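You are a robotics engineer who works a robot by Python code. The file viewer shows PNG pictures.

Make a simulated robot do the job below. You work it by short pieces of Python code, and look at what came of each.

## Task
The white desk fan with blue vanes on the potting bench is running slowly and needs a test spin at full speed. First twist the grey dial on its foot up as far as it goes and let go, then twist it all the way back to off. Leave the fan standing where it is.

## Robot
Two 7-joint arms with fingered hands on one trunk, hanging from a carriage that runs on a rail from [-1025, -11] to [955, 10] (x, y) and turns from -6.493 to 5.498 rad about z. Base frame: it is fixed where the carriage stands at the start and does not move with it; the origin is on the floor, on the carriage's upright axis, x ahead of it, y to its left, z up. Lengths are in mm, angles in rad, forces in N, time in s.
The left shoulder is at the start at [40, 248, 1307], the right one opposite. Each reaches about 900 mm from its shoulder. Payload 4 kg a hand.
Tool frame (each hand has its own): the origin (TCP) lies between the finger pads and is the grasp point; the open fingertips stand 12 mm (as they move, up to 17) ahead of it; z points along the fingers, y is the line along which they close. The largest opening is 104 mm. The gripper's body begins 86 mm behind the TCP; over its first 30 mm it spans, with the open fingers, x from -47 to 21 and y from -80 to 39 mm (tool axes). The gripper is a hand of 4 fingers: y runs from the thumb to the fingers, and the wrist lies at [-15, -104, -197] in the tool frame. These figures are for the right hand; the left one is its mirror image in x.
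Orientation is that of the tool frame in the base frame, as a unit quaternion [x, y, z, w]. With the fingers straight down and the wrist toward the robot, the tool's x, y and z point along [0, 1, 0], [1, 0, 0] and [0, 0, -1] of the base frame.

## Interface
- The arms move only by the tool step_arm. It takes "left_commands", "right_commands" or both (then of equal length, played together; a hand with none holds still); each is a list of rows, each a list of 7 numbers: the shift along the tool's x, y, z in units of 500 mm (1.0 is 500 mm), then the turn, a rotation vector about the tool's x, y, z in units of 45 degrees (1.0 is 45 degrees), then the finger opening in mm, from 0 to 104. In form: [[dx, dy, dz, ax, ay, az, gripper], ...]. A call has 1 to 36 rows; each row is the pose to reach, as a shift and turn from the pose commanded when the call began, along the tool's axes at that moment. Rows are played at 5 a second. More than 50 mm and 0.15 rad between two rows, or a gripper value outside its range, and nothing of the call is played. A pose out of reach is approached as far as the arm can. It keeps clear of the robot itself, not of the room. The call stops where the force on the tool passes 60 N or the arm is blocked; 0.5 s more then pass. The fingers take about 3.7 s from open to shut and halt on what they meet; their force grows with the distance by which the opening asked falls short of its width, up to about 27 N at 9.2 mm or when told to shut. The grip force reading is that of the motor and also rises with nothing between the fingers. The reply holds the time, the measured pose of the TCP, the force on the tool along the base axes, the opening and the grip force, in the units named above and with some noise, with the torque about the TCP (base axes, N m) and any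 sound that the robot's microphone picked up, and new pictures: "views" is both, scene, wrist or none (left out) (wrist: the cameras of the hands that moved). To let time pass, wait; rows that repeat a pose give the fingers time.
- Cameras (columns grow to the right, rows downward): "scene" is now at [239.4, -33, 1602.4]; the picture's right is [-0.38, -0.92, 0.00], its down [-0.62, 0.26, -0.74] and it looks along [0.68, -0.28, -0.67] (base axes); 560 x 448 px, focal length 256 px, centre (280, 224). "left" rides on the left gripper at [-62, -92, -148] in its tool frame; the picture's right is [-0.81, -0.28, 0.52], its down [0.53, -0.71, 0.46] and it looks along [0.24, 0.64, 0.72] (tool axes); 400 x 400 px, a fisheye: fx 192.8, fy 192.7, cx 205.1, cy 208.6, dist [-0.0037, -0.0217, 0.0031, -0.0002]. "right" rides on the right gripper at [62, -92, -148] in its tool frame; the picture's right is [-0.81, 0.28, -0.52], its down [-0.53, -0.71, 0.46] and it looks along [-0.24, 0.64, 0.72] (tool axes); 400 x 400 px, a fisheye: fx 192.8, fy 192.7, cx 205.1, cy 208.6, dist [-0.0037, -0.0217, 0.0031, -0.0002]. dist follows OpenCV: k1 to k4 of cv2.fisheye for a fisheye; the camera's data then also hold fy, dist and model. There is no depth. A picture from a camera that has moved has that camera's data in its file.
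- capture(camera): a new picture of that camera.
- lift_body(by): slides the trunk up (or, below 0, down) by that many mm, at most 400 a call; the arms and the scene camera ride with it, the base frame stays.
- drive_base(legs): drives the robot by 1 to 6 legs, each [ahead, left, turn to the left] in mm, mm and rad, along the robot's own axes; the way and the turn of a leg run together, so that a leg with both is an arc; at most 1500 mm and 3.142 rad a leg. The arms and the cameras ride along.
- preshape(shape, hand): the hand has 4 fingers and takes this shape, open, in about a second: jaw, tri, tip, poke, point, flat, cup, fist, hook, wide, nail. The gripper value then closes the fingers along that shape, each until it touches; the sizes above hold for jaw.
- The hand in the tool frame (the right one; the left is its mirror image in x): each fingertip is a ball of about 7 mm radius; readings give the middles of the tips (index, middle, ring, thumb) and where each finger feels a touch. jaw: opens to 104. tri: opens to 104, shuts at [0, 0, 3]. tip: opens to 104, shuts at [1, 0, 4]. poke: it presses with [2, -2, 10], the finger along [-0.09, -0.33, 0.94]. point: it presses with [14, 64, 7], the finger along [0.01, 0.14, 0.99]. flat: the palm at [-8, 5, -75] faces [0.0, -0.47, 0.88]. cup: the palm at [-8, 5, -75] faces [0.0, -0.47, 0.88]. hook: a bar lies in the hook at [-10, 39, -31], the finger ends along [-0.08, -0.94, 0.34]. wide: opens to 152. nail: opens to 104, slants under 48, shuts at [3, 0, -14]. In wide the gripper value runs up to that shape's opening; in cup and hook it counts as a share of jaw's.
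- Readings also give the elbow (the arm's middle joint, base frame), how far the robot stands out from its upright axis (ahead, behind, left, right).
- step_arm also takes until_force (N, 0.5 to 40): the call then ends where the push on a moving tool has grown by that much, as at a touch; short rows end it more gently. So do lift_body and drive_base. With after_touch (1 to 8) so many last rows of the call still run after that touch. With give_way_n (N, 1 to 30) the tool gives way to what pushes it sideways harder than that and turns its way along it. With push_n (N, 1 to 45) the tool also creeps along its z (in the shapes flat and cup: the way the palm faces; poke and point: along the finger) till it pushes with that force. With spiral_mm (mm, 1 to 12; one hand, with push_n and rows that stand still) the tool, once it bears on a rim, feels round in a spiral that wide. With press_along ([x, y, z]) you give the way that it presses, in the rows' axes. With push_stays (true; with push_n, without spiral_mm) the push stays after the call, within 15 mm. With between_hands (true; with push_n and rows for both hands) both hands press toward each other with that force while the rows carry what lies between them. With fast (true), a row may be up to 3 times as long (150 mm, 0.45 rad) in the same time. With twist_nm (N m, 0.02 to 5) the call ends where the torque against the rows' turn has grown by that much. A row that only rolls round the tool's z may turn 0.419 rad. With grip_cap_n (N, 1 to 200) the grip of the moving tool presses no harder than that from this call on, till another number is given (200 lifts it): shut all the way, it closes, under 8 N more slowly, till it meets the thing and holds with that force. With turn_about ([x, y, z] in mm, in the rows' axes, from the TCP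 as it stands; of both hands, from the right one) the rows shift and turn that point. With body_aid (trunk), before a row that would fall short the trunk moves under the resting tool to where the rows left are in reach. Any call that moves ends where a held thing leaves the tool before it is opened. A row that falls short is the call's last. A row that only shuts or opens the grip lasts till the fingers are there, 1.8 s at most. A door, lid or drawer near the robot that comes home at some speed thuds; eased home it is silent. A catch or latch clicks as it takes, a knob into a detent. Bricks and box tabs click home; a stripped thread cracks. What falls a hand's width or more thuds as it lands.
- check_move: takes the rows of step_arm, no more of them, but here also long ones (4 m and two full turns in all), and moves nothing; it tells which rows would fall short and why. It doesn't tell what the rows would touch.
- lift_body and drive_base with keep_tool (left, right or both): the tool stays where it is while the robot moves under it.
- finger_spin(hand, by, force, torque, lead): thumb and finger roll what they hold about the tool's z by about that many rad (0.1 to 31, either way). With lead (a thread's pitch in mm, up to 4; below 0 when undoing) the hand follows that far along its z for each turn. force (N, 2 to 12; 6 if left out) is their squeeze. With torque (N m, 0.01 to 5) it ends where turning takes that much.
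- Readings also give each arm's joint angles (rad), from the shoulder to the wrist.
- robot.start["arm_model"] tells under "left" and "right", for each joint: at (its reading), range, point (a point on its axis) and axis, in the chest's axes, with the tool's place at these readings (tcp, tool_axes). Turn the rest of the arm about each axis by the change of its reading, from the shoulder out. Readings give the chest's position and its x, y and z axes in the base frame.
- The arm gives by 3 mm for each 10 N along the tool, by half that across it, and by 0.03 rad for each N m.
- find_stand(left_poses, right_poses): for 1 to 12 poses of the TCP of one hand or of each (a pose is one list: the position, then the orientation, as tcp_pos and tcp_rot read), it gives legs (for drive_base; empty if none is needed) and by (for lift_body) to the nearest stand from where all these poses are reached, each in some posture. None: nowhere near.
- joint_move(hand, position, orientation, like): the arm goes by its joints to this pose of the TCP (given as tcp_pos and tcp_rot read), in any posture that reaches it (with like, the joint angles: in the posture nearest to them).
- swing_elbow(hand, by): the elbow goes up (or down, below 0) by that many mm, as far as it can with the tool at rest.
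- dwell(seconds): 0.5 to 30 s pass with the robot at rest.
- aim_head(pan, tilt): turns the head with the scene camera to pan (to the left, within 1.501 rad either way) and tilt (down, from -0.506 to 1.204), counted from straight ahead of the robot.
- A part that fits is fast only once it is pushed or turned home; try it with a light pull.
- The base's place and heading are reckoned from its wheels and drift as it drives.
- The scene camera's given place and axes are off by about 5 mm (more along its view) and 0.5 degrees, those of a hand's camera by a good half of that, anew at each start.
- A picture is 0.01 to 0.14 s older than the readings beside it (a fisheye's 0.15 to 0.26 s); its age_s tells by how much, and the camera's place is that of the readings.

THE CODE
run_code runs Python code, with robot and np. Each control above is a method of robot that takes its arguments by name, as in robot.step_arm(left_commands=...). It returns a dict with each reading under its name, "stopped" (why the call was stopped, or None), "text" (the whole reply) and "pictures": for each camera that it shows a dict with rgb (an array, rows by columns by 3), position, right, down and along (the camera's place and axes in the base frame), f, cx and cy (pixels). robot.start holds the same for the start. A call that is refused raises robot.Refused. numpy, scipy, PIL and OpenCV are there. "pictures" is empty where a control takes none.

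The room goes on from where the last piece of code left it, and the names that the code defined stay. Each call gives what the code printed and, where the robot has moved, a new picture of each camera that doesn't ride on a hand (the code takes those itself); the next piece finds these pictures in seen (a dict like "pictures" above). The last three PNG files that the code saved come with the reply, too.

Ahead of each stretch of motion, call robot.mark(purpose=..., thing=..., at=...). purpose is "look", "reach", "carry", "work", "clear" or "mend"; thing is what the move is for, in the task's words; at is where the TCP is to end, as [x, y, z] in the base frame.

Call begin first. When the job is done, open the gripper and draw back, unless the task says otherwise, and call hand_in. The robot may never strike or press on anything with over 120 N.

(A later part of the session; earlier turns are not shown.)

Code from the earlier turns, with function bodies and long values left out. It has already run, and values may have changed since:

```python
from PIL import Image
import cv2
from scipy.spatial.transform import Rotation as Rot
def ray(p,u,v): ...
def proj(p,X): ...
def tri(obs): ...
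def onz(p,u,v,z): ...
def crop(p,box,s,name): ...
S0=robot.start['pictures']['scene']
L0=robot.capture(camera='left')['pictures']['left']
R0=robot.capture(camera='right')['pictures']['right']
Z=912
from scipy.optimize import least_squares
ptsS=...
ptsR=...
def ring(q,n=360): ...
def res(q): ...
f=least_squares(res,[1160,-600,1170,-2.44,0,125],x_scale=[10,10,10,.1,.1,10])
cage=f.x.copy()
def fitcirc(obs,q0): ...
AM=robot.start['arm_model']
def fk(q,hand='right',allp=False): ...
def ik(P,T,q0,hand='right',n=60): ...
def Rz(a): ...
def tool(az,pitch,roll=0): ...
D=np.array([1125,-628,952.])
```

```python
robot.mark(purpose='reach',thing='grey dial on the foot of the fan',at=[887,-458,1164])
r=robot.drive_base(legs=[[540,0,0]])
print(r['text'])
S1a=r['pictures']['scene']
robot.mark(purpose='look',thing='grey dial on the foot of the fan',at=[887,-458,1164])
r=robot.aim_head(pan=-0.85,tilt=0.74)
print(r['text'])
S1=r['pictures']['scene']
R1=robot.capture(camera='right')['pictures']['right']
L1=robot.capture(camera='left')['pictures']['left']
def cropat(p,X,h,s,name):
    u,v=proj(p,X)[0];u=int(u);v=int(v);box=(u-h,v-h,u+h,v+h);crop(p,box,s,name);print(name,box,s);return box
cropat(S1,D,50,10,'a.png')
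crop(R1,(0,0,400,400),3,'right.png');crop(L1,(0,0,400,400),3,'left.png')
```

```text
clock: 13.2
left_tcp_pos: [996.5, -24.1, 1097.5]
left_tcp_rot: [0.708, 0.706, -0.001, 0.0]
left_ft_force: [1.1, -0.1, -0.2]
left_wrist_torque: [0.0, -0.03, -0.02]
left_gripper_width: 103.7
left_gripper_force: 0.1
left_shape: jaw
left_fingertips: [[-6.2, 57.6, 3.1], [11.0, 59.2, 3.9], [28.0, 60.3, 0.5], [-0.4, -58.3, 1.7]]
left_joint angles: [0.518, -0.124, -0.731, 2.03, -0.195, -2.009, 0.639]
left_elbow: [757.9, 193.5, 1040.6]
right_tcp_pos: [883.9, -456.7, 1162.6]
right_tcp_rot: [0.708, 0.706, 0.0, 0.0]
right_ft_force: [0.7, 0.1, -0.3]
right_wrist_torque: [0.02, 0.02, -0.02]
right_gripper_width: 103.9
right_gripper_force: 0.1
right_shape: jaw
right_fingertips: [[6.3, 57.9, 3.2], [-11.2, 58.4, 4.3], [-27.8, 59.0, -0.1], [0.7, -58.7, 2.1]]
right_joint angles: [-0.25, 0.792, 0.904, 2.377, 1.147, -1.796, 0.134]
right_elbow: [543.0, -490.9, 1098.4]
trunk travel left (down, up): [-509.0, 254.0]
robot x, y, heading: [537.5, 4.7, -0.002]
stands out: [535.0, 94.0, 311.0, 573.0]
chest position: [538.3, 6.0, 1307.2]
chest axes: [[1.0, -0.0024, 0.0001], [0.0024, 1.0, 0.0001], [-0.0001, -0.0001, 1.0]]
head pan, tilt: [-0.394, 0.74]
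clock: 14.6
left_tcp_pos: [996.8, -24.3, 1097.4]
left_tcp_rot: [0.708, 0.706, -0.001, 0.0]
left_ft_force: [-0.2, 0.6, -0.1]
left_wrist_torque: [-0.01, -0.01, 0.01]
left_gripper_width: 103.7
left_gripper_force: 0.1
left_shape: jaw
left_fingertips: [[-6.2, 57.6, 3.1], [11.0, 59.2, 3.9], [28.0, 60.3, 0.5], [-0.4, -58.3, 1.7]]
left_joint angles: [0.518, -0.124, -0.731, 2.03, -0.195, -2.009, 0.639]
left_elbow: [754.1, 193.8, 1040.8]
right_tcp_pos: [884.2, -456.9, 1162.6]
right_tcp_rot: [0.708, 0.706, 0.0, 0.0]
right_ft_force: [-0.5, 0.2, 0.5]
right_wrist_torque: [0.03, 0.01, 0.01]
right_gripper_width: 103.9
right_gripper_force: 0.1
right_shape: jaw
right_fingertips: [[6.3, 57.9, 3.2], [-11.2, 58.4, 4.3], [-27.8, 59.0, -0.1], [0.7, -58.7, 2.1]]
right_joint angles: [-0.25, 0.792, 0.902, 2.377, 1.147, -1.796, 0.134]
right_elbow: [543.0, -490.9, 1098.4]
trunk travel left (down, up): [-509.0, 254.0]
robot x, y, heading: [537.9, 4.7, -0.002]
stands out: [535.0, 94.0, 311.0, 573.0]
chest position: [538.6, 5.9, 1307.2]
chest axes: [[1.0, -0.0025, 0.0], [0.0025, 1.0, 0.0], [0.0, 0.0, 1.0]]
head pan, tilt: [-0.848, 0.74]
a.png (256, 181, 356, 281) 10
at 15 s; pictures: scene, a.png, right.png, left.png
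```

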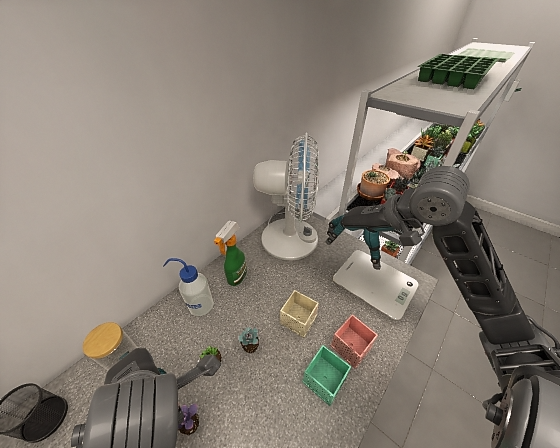

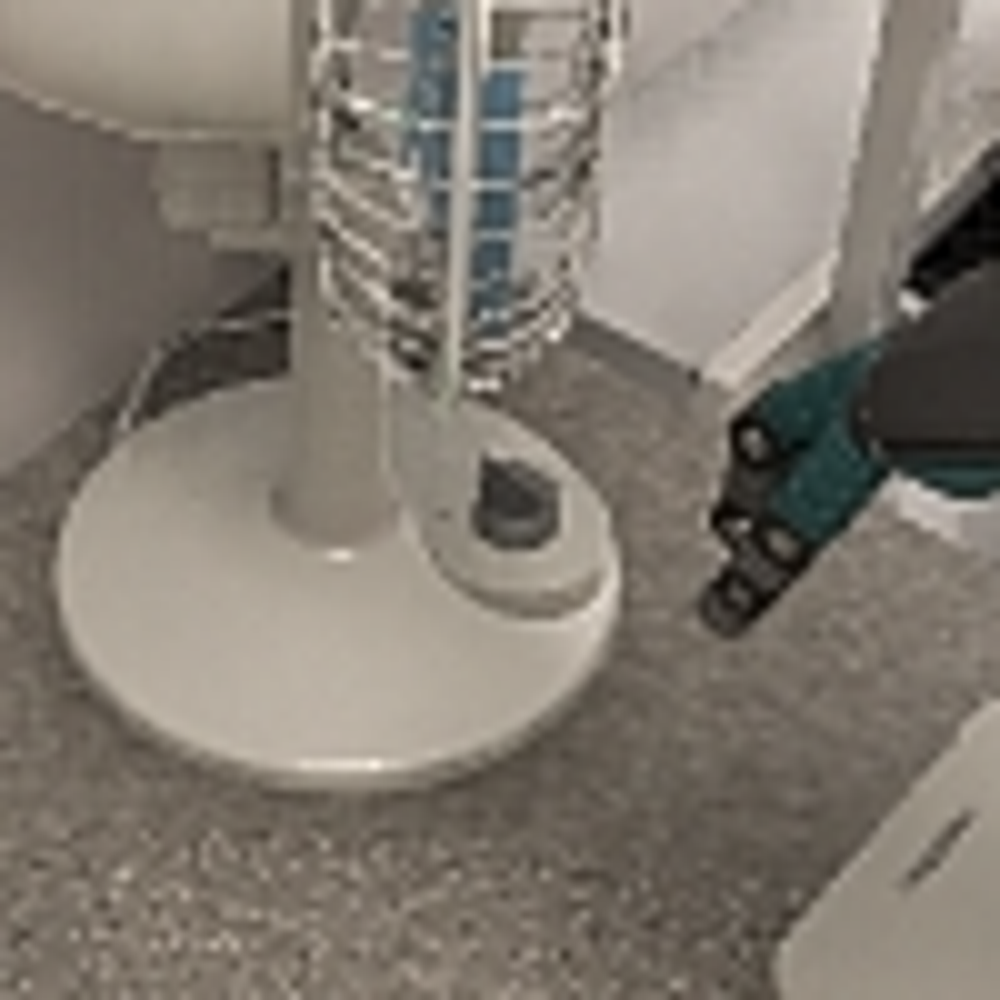

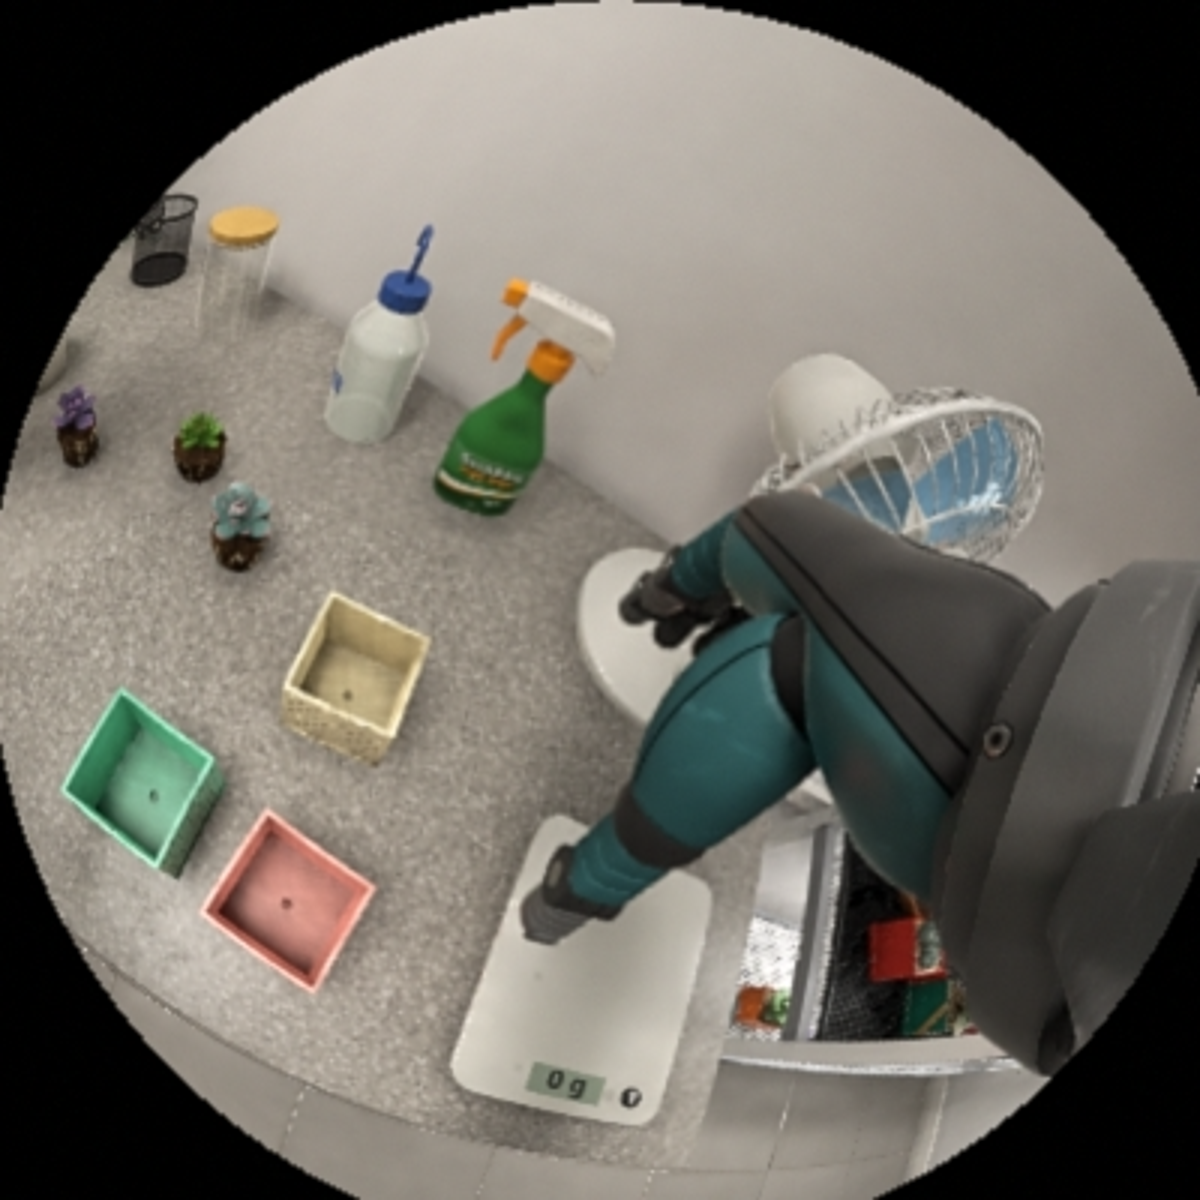

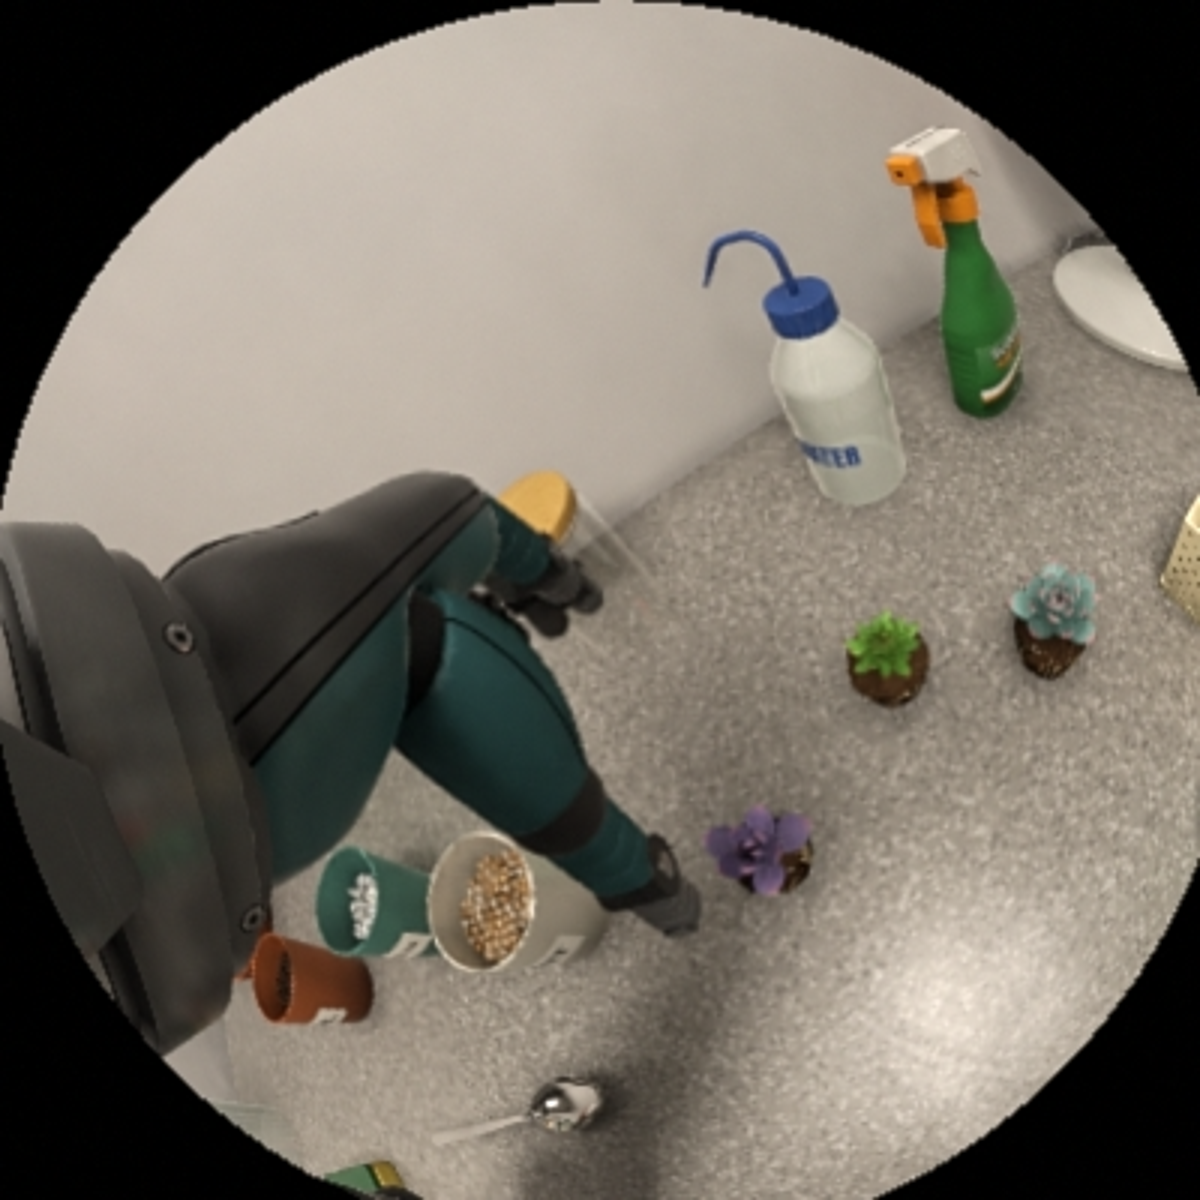

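```python
def avg(cam,n=6):
    ps=[robot.capture(camera=cam)['pictures'][cam] for i in range(n)]
    p=dict(ps[-1]);p['rgb']=np.mean([q['rgb'] for q in ps],0).round().astype(np.uint8)
    for k in ('position','right','down','along'):p[k]=np.mean([q[k] for q in ps],0)
    return p
S1=avg('scene',8)
crop(S1,(286,213,326,253),24,'a.png')
crop(S1,(240,120,360,270),8,'b.png')
cropat(S1a,D,30,16,'c.png')
print(tri([(S0,260+452/7,80+675/7),(S1,256+51.6,181+50.7)]))
print(tri([(S0,260+452/7,80+675/7),(S1,256+51.6,181+50.7),(L0,220+492/7,361/7),(R0,200+428/8,70+562/8)]))
print({k:v for k,v in S1.items() if k!='rgb'})
```

```text
c.png (376, 226, 436, 286) 16
(array([1118.341, -625.529,  957.719]), [0.0, 0.0])
(array([1120.619, -626.358,  954.735]), [1.4, 1.7, 4.8, 5.4])
{'position': array([ 754.8,  -59.2, 1602.4]), 'right': array([-0.752, -0.659,  0.   ]), 'down': array([-0.444,  0.507, -0.739]), 'along': array([ 0.487, -0.556, -0.674]), 'f': 255.6, 'cx': 280.0, 'cy': 224.0, 'age_s': 0.032}
at 18 s; pictures: a.png, b.png, c.png
```

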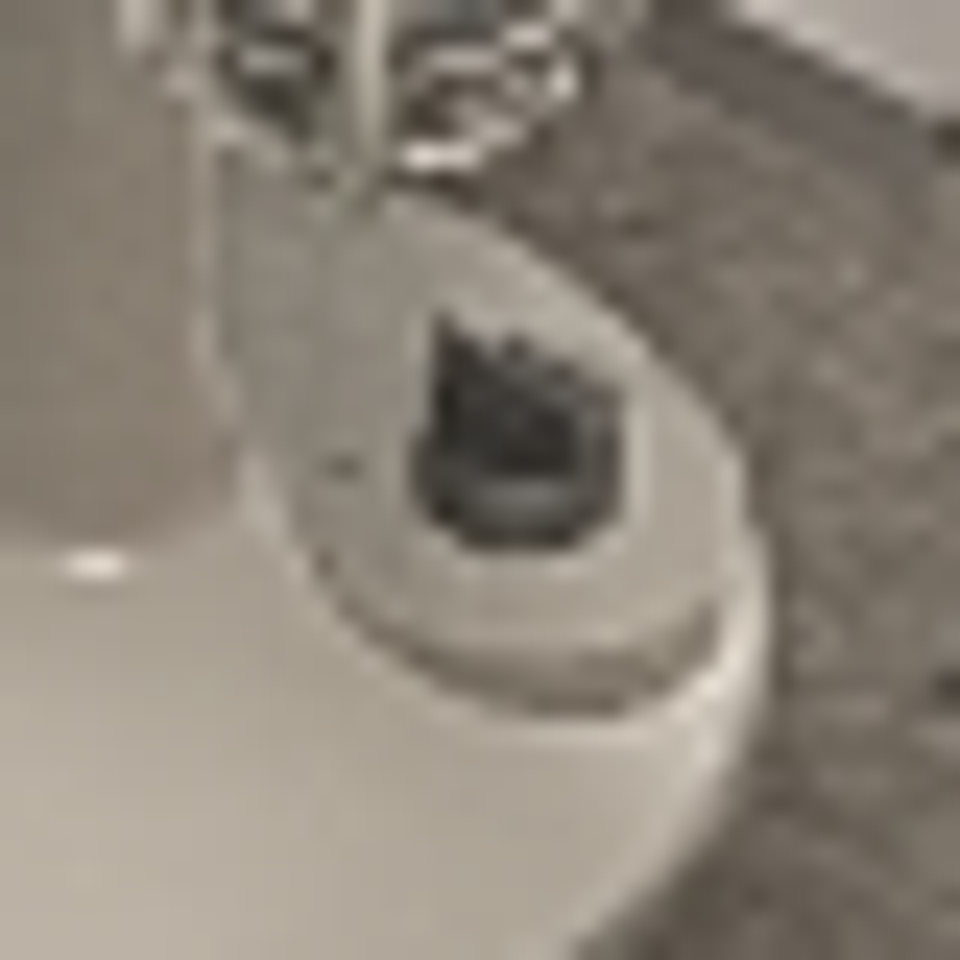

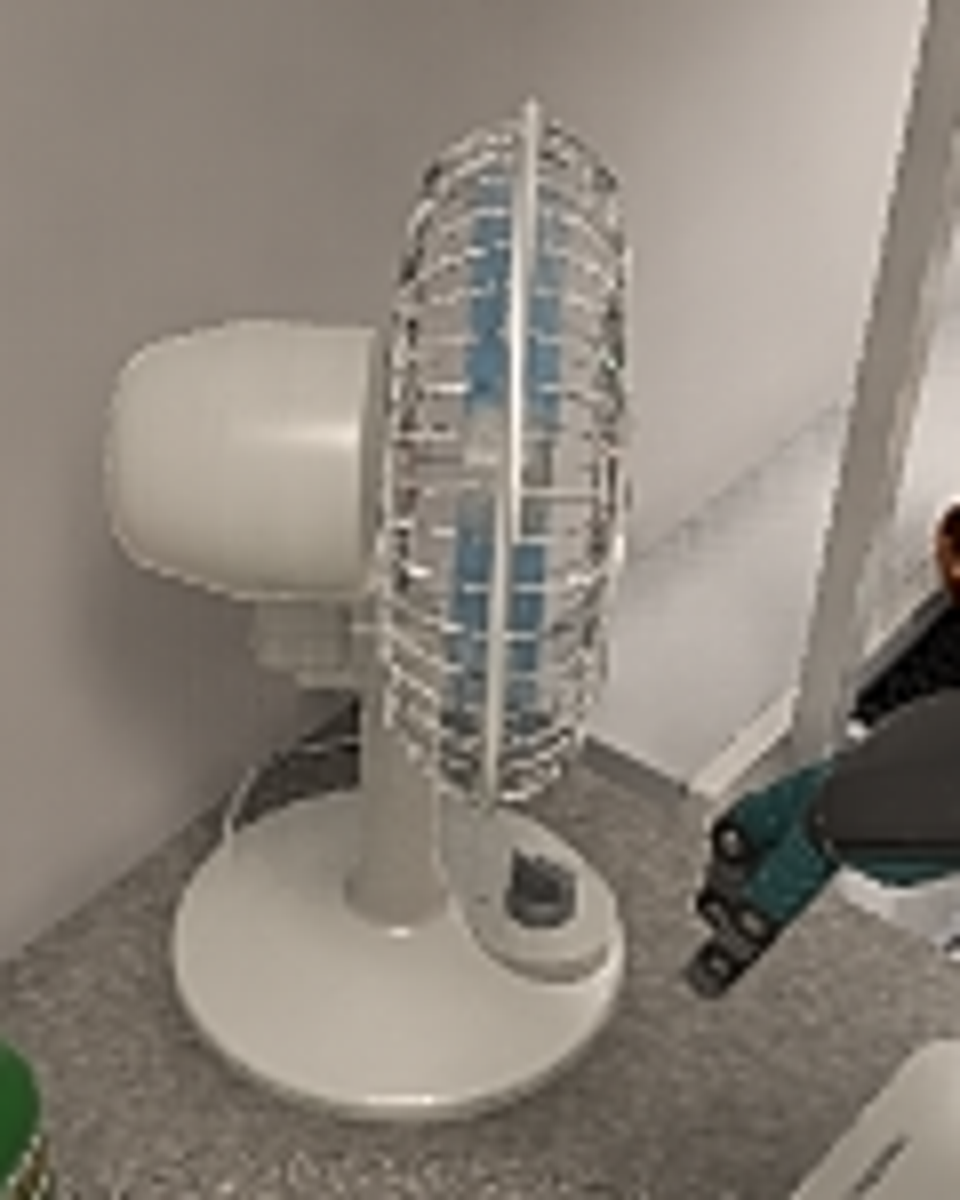

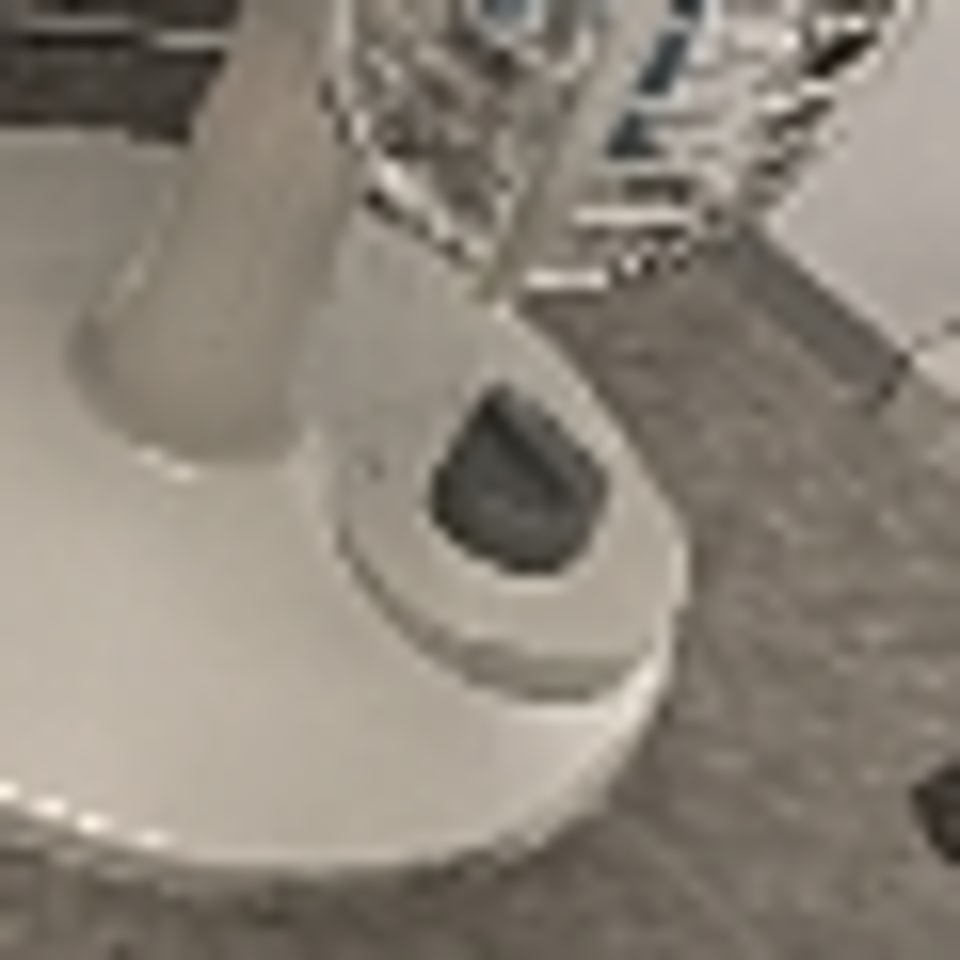

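```python
D=np.array([1119,-626,957.])
def pose(r):return np.array(r['right_tcp_pos'],float),Rot.from_quat(r['right_tcp_rot']).as_matrix()
def rows_for(P0,T0,poses):
    return [list(T0.T@(P-P0)/500)+list(Rot.from_matrix(T0.T@T).as_rotvec()/(np.pi/4))+[float(g)] for P,T,g in poses]
def line(P0,T0,g0,P1,T1,g1,mm=35,rad=0.11,ease=True,n=None):
    rv=Rot.from_matrix(T1@T0.T).as_rotvec()
    if n is None:n=int(np.ceil(max(np.linalg.norm(P1-P0)/mm,np.linalg.norm(rv)/rad,2)))
    t=np.arange(1,n+1)/n
    s=0.5*t+0.5*(3*t*t-2*t**3) if ease else t
    return [(P0+(P1-P0)*a,Rot.from_rotvec(rv*a).as_matrix()@T0,g0+(g1-g0)*b) for a,b in zip(s,t)]
def show(r):
    print('stopped:',r['stopped'])
    print('\n'.join(l for l in r['text'].split('\n') if not l.startswith(('left_','stands','chest axes','head pan','trunk'))))
P0,T0=pose(r)
T1=tool(15,40);P1=D-90*T1[:,2]
ps=line(P0,T0,104,P1,T1,50)
rows=rows_for(P0,T0,ps)
print(len(rows),P1)
print(robot.check_move(right_commands=rows)['text'])
C=np.array(r['chest position']);q=np.array(r['right_joint angles'])
for P,T,g in ps:
    q,e,pts=ik(P-C,T,q);print(round(e,3),q,'elb',(pts[3]+C).round(),'wr',(pts[5]+C).round(),'fing',(P+T@[0,74,0]).round())
```

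```text
14 [1052.405 -643.844 1014.851]
every row is in reach
right fingertips at the last pose, as now bent (base frame): [[1073.0, -699.0, 1017.0], [1063.0, -702.0, 1003.0], [1050.0, -706.0, 993.0], [1038.0, -587.0, 1013.0]]
0.0 [-0.254  0.76   0.906  2.359  1.114 -1.766  0.15 ] elb [ 542. -483. 1091.] wr [ 781. -480. 1350.] fing [ 965. -469. 1158.]
0.0 [-0.254  0.725  0.899  2.332  1.071 -1.72   0.173] elb [ 540. -476. 1083.] wr [ 784. -491. 1338.] fing [ 974. -485. 1152.]
0.0 [-0.249  0.685  0.889  2.298  1.022 -1.665  0.205] elb [ 539. -466. 1074.] wr [ 786. -503. 1323.] fing [ 984. -503. 1144.]
0.0 [-0.24   0.642  0.876  2.259  0.968 -1.602  0.245] elb [ 539. -456. 1064.] wr [ 790. -515. 1305.] fing [ 995. -525. 1135.]
0.0 [-0.223  0.597  0.861  2.214  0.91  -1.534  0.294] elb [ 542. -444. 1054.] wr [ 795. -527. 1286.] fing [1006. -547. 1124.]
0.0 [-0.2    0.552  0.844  2.165  0.849 -1.463  0.35 ] elb [ 546. -432. 1044.] wr [ 800. -538. 1265.] fing [1016. -571. 1113.]
0.0 [-0.17   0.507  0.826  2.112  0.786 -1.392  0.413] elb [ 553. -420. 1035.] wr [ 807. -549. 1244.] fing [1026. -595. 1100.]
0.0 [-0.133  0.464  0.811  2.056  0.72  -1.323  0.48 ] elb [ 562. -407. 1027.] wr [ 815. -557. 1223.] fing [1035. -618. 1086.]
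0.0 [-0.092  0.422  0.798  1.997  0.654 -1.256  0.549] elb [ 574. -395. 1020.] wr [ 824. -565. 1202.] fing [1044. -640. 1072.]
0.0 [-0.047  0.383  0.789  1.939  0.588 -1.194  0.617] elb [ 587. -384. 1014.] wr [ 834. -571. 1183.] fing [1051. -661. 1059.]
0.0 [-0.001  0.349  0.784  1.881  0.525 -1.138  0.682] elb [ 600. -374. 1010.] wr [ 844. -575. 1166.] fing [1058. -679. 1045.]
0.0 [ 0.043  0.319  0.784  1.827  0.467 -1.089  0.742] elb [ 613. -365. 1007.] wr [ 854. -579. 1151.] fing [1063. -694. 1033.]
0.0 [ 0.083  0.295  0.786  1.779  0.417 -1.047  0.794] elb [ 626. -358. 1006.] wr [ 863. -582. 1139.] fing [1068. -706. 1023.]
0.0 [ 0.116  0.277  0.79   1.741  0.378 -1.016  0.834] elb [ 635. -352. 1006.] wr [ 870. -585. 1130.] fing [1072. -715. 1015.]
at 20 s; pictures: scene
```

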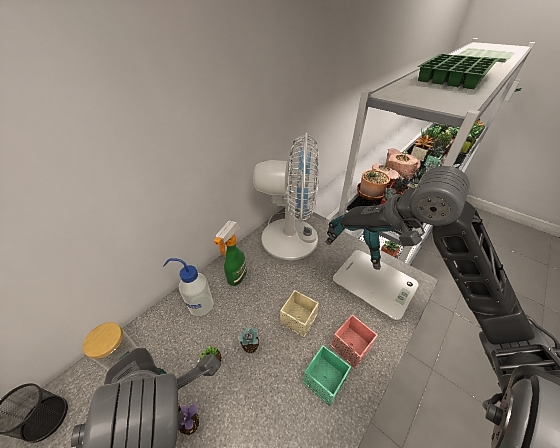

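```python
robot.mark(purpose='reach',thing='grey dial on the foot of the fan',at=[1119,-626,960])
r=robot.preshape(shape='tip',hand='right');show(r)
r=robot.step_arm(right_commands=rows);show(r)
R2=avg('right',6);S2=avg('scene',4)
crop(R2,(0,0,400,400),3,'right.png')
cropat(R2,D,35,14,'a.png')
cropat(S2,D,70,8,'b.png')
```

```text
stopped: None
clock: 21.4
right_tcp_pos: [884.2, -456.9, 1162.7]
right_tcp_rot: [0.708, 0.706, 0.0, 0.0]
right_ft_force: [-1.0, 1.1, 0.6]
right_wrist_torque: [-0.07, 0.02, -0.04]
right_gripper_width: 97.6
right_gripper_force: 0.1
right_shape: tip
right_fingertips: [[-0.6, 57.4, 2.2], [-8.6, -2.5, -42.3], [-25.1, -8.2, -50.6], [0.7, -58.7, 2.1]]
right_joint angles: [-0.25, 0.792, 0.904, 2.377, 1.147, -1.796, 0.136]
right_elbow: [543.0, -490.9, 1098.4]
robot x, y, heading: [537.9, 4.7, -0.002]
chest position: [538.6, 5.9, 1307.2]
stopped: None
clock: 24.9
right_tcp_pos: [1051.5, -644.3, 1014.6]
right_tcp_rot: [0.899, 0.119, 0.418, -0.057]
right_ft_force: [0.0, 0.1, 0.5]
right_wrist_torque: [0.01, -0.01, -0.03]
right_gripper_width: 49.7
right_gripper_force: 0.0
right_shape: tip
right_fingertips: [[0.2, 32.0, 4.3], [-8.6, -3.9, -46.9], [-25.4, -6.3, -56.6], [0.4, -33.1, 2.6]]
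right_joint angles: [0.08, 0.318, 0.756, 1.74, 0.396, -1.004, 0.885]
right_elbow: [624.0, -364.2, 1009.9]
right joints allow a turn about the tool's z of: [3.142, -0.698]
robot x, y, heading: [537.9, 4.7, -0.002]
chest position: [538.5, 5.9, 1306.7]
a.png (134, 229, 204, 299) 14
b.png (237, 161, 377, 301) 8
at 27 s; pictures: scene, right.png, a.png, b.png
```

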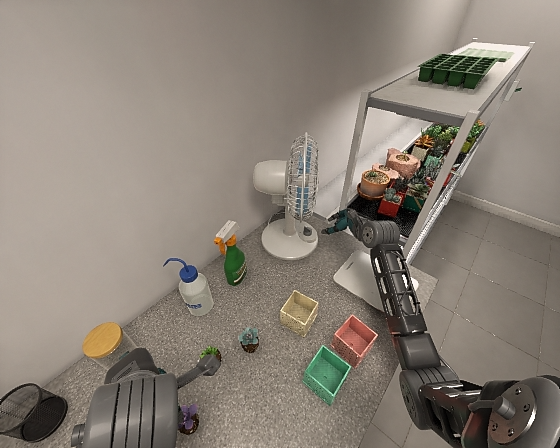

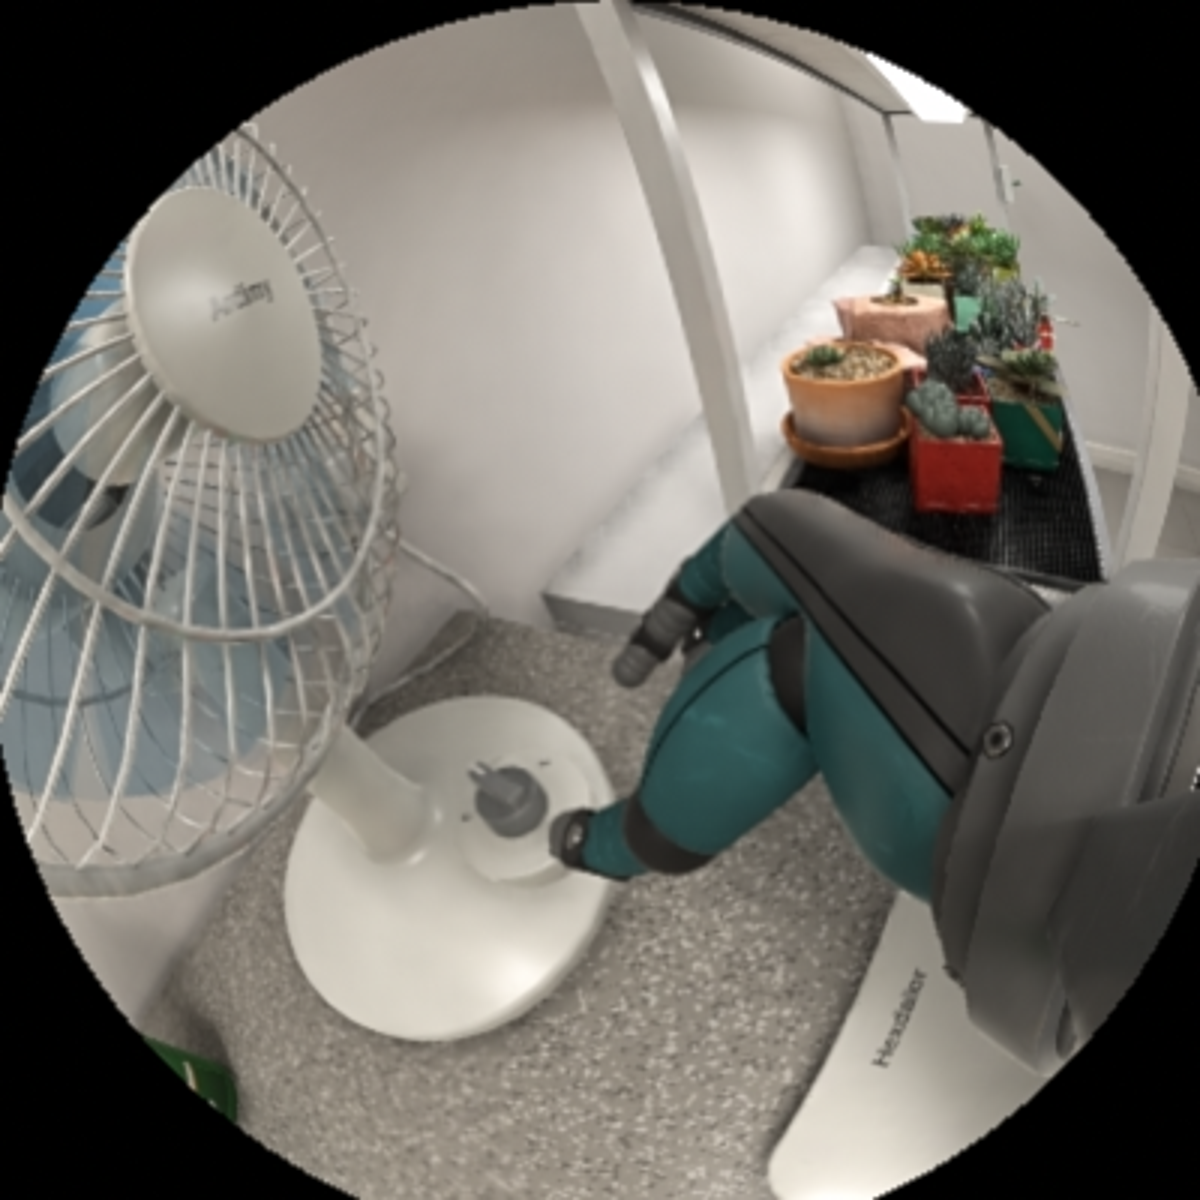

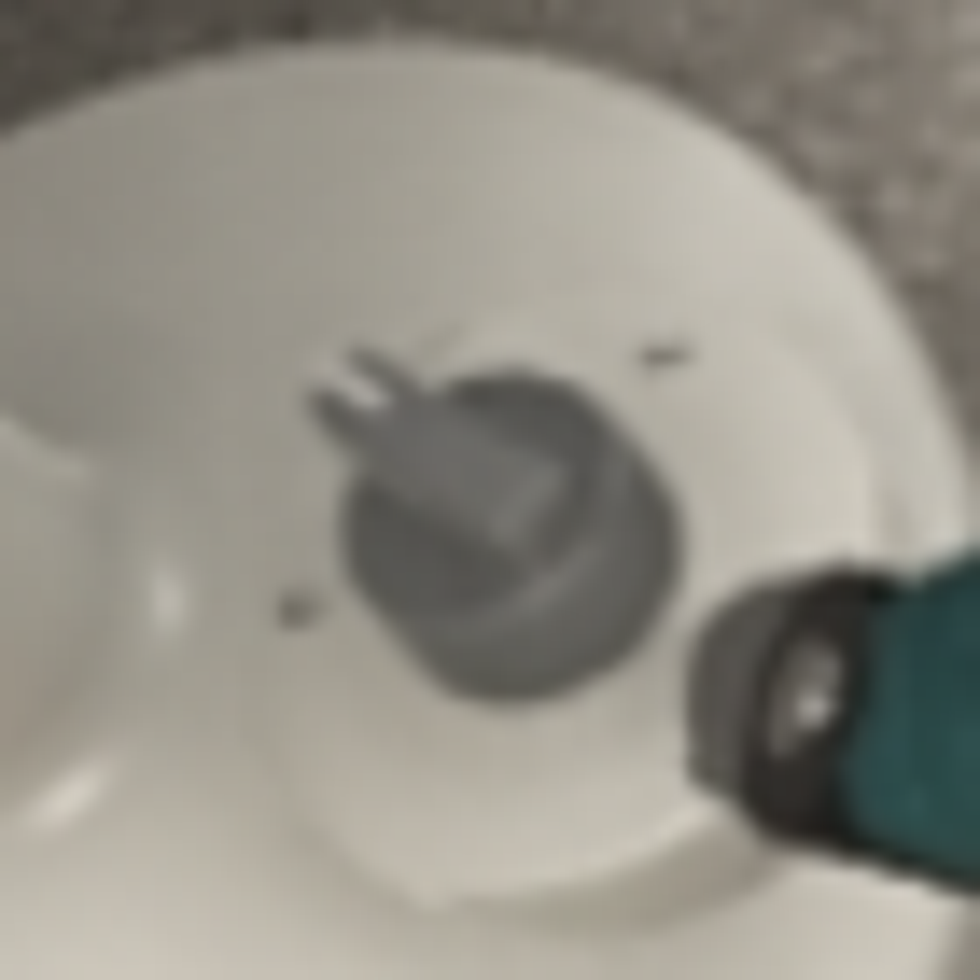

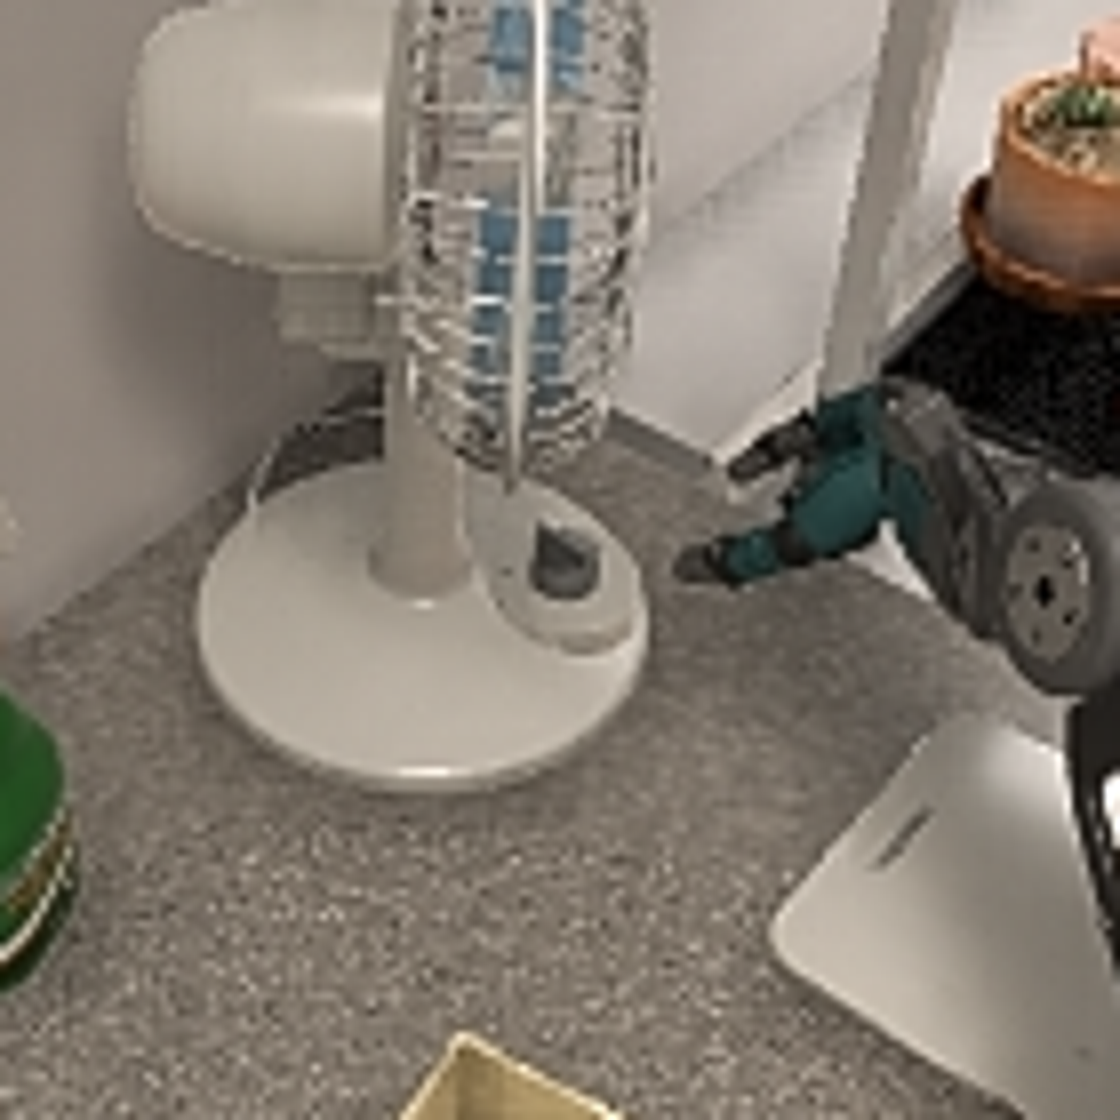

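```python
a2=lambda x,y:(R2,134+x/14,229+y/14)
s1=lambda x,y:(S1,286+x/24,213+y/24)
print('fin tip',tri([a2(328,370),s1(447,322)]))
print('fin rear',tri([a2(530,500),s1(600,405)]))
print('mark L',tri([a2(298,610),s1(343,465)]))
print('body',tri([a2(512,535),s1(518,460)]))
print('mark L',tri([a2(298,610),s1(343,465),(S1a,376+375/16,226+465/16)]))
def ortho(p,c,z,h=45,s=10,ax=None):
    g=np.linspace(-h,h,2*h*s)
    V,U=np.meshgrid(g,g,indexing='ij')
    fw=np.array([np.cos(np.radians(33.5)),np.sin(np.radians(33.5)),0]);rt=np.array([fw[1],-fw[0],0])
    X=np.array([c[0],c[1],z])-V.reshape(-1,1)*fw+U.reshape(-1,1)*rt
    uv=(proj(p,X)-0.5).astype(np.float32).reshape(len(g),len(g),2)
    return cv2.remap(p['rgb'],uv[...,0],uv[...,1],cv2.INTER_CUBIC)
R2=avg('right',16)
for z in (938,943,948):
    c=onz(*a2(530,555),z)
    print(z,c,[ (np.degrees(np.arctan2(*(onz(*a2(*m),z)-c)[1::-1])).round(),np.linalg.norm(onz(*a2(*m),z)-c).round(1)) for m in [(298,610),(440,345),(662,355)]])
o=ortho(R2,onz(*a2(530,555),943),943)
Image.fromarray(np.clip((o.astype(float)-70)*2,0,255).astype(np.uint8)).save('a.png')
im=R2['rgb'][229:299,134:204].astype(float)
im=cv2.resize(im,None,fx=14,fy=14,interpolation=cv2.INTER_LANCZOS4)
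bl=cv2.GaussianBlur(im,(0,0),16)
Image.fromarray(np.clip((im+1.5*(im-bl)-60)*1.7,0,255).astype(np.uint8)).save('b.png')
```

```text
fin tip (array([1133.232, -626.364,  972.475]), [1.3, 1.3])
fin rear (array([1102.328, -623.177,  976.122]), [2.0, 2.0])
mark L (array([1136.982, -608.192,  952.226]), [2.2, 2.2])
body (array([1116.709, -624.3  ,  955.765]), [1.2, 1.2])
mark L (array([1137.369, -608.393,  952.962]), [3.0, 1.4, 1.6])
938 [1125.654 -627.11   938.   ] [(np.float64(40.0), np.float64(27.2)), (np.float64(-32.0), np.float64(31.9)), (np.float64(-87.0), np.float64(26.3))]
943 [1121.816 -625.897  943.   ] [(np.float64(40.0), np.float64(26.5)), (np.float64(-32.0), np.float64(31.1)), (np.float64(-87.0), np.float64(25.7))]
948 [1117.978 -624.685  948.   ] [(np.float64(40.0), np.float64(25.9)), (np.float64(-32.0), np.float64(30.4)), (np.float64(-87.0), np.float64(25.1))]
at 31 s; pictures: a.png, b.png
```

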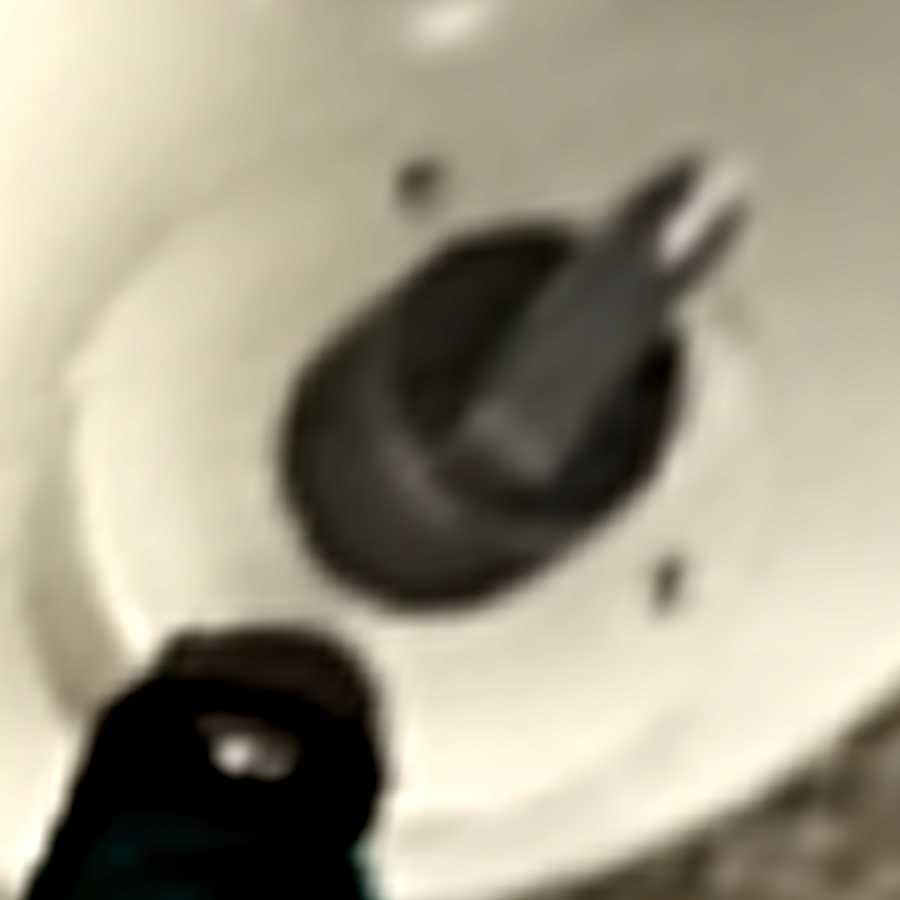

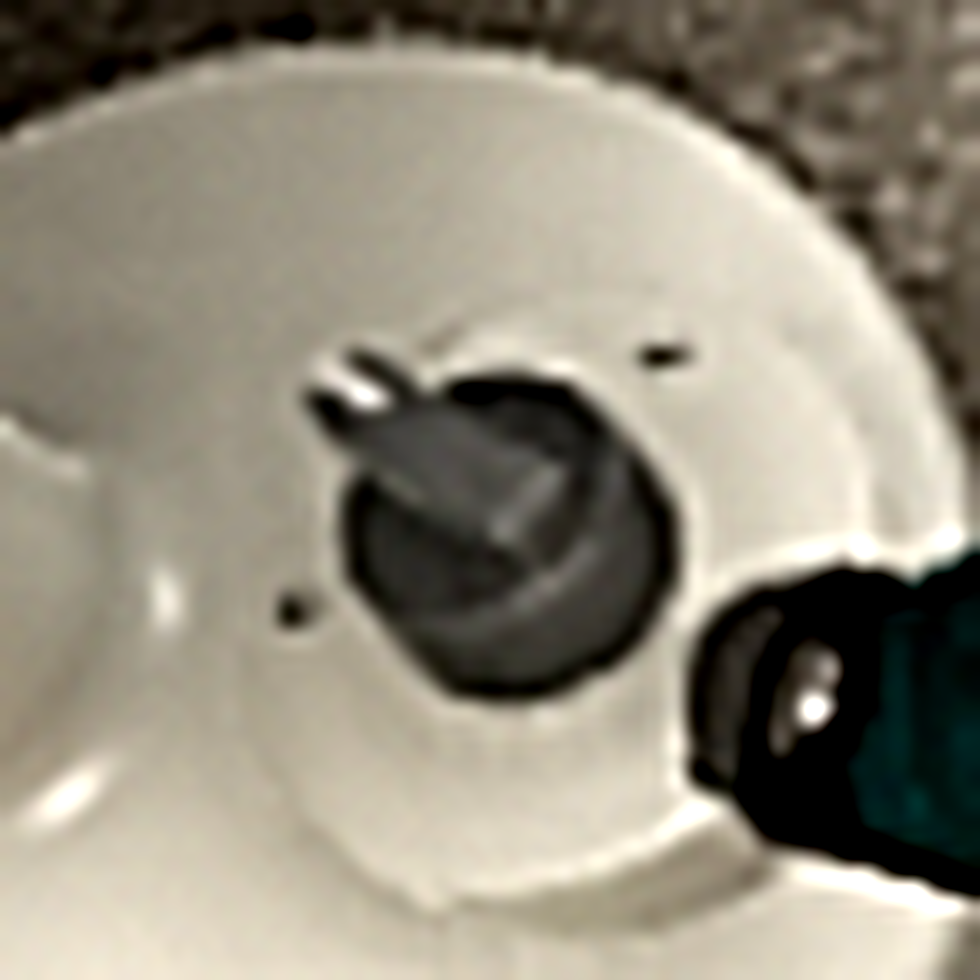

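```python
Pc,Tc=pose(r)
def dots(p,pts,box,s,name,col=(255,0,0),rad=2):
    im=np.array(Image.fromarray(p['rgb']).crop(box).resize(((box[2]-box[0])*s,(box[3]-box[1])*s),Image.BICUBIC))
    for u,v in proj(p,pts):
        if np.isfinite(u) and abs(u)<5000 and abs(v)<5000: cv2.circle(im,(int((u-box[0])*s),int((v-box[1])*s)),rad,col,-1)
    if name:Image.fromarray(im).save(name)
    return im
A=dots(S1,[R1['position']],(320,150,480,290),5,None)
B=dots(S2,[R2['position']]+[Pc+Tc@t for t in r['right_fingertips']],(310,190,420,286),7,None)
Cc=dots(S1,[L1['position']],(100,320,260,448),5,None)
E=dots(S1a,[R1['position'],L1['position']],(400,180,560,320),5,None)
W=Image.new('RGB',(1600,1400));W.paste(Image.fromarray(A),(0,0));W.paste(Image.fromarray(B),(800,0));W.paste(Image.fromarray(Cc),(0,700));W.paste(Image.fromarray(E),(800,700));W.save('a.png')
# dial model by hand-picked edge points in the hand picture
def circ(c,z,R,n=720):
    t=np.linspace(0,2*np.pi,n);return np.stack([c[0]+R*np.cos(t),c[1]+R*np.sin(t),z+0*t],1)
def dmin(p,X,pts):
    U=proj(p,X);return [np.min(np.linalg.norm(U-np.array(t[1:]),axis=1)) for t in pts]
top=[a2(*t) for t in [(340,530),(350,485),(460,377),(520,368),(570,385),(440,628),(520,605),(580,555),(615,480)]]
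bot=[a2(*t) for t in [(450,690),(510,708),(580,688),(640,640),(675,590),(683,540)]]
pan=[a2(*t) for t in [(320,830),(430,900),(520,895),(620,855),(690,815),(865,480),(830,390),(780,340)]]
def rs(q):
    c=q[:2];z0,z1,R,z2,a,L,w,Rp=q[2:]
    o=dmin(R2,circ(c,z1,R),top)+dmin(R2,circ(c,z0,R),bot)+list(0.4*np.array(dmin(R2,circ(c,z0,Rp),pan)))
    f=np.array([np.cos(a),np.sin(a),0]);l=np.array([-f[1],f[0],0]);c3=np.r_[c,z2]
    for X,t in [(c3+L*f+w*l,(298,395)),(c3+L*f-w*l,(358,340)),(c3-L*f+w*l,(505,540)),(c3-L*f-w*l,(568,475))]:
        o+=list(proj(R2,X)[0]-a2(*t)[1:])
    o+=list(proj(S1,np.r_[c,(z0+z1)/2])[0]-s1(518,462)[1:])
    o+=list(proj(S1,c3+L*f)[0]-s1(447,322)[1:])
    return o
f=least_squares(rs,[1117,-624,949,962,15,974,-.1,15,5,36],diff_step=None,x_scale=[1,1,1,1,1,1,.05,1,1,1])
print(f.x,np.degrees(f.x[6]),np.abs(f.fun).max());dm=f.x.copy()
c=np.r_[dm[:2],dm[2]]
print([(np.degrees(np.arctan2(*(onz(*a2(*m),c[2])-c)[1::-1])).round(),np.linalg.norm(onz(*a2(*m),c[2])-c).round(1)) for m in [(298,610),(440,345),(662,355)]])
dots(R2,np.vstack([circ(c,dm[2],dm[4],60),circ(c,dm[3],dm[4],60),circ(c,dm[2],dm[9],90)]+[Pc+Tc@t for t in r['right_fingertips']]),(134,199,234,299),10,'b.png')
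# cage
ptsR2=[(x/3,y/3) for x,y in [(60,880),(130,878),(200,858),(260,815),(310,760),(340,712)]]
ptsS1=[(240+x/8,120+y/8) for x,y in [(533,103),(522,300),(505,560),(490,805)]]
ptsR1=[(x/3,y/3) for x,y in [(800,472),(870,432),(950,407),(1000,405),(1035,425)]]
def res2(q):
    X=ring(q,4000);o=[]
    for p,pts,w in((S0,ptsS,1),(R0,ptsR,.5),(R2,ptsR2,.7),(S1,ptsS1,1),(R1,ptsR1,.7)):
        U=proj(p,X);o+=[w*np.min(np.linalg.norm(U-np.array(t),axis=1)) for t in pts]
    return o
f=least_squares(res2,cage,x_scale=[10,10,10,.1,.1,10]);cage=f.x.copy();print(cage,np.degrees(cage[3:5]),np.abs(f.fun).max())
print('badge',tri([(R2,232/3,305/3),(S0,260+523/7,80+342/7),(R0,200+695/8,70+345/8)]))
nC=np.array([np.cos(cage[3])*np.cos(cage[4]),np.sin(cage[3])*np.cos(cage[4]),np.sin(cage[4])])
dots(R2,np.vstack([ring(cage,100),ring(np.r_[cage[:3]+38*nC,cage[3:5],90],80),ring(np.r_[cage[:3]+42*nC,cage[3:5],38],40),ring(np.r_[cage[:3]+25*nC,cage[3:5],120],160)]),(0,0,240,360),4,'c.png')
```

```text
[1116.636 -624.11   946.045  962.095   14.364  972.733   -0.102   15.229    4.008   33.931] -5.836591760890981 0.6026619092255885
[(np.float64(35.0), np.float64(27.8)), (np.float64(-31.0), np.float64(33.7)), (np.float64(-81.0), np.float64(26.7))]
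[1141.483 -611.922 1175.1     -2.524   -0.003  133.564] [-144.628   -0.161] 1.5526882518491816
badge (array([1124.573, -644.796, 1172.903]), [3.9, 5.9, 7.4])
at 31 s; pictures: a.png, b.png, c.png
```

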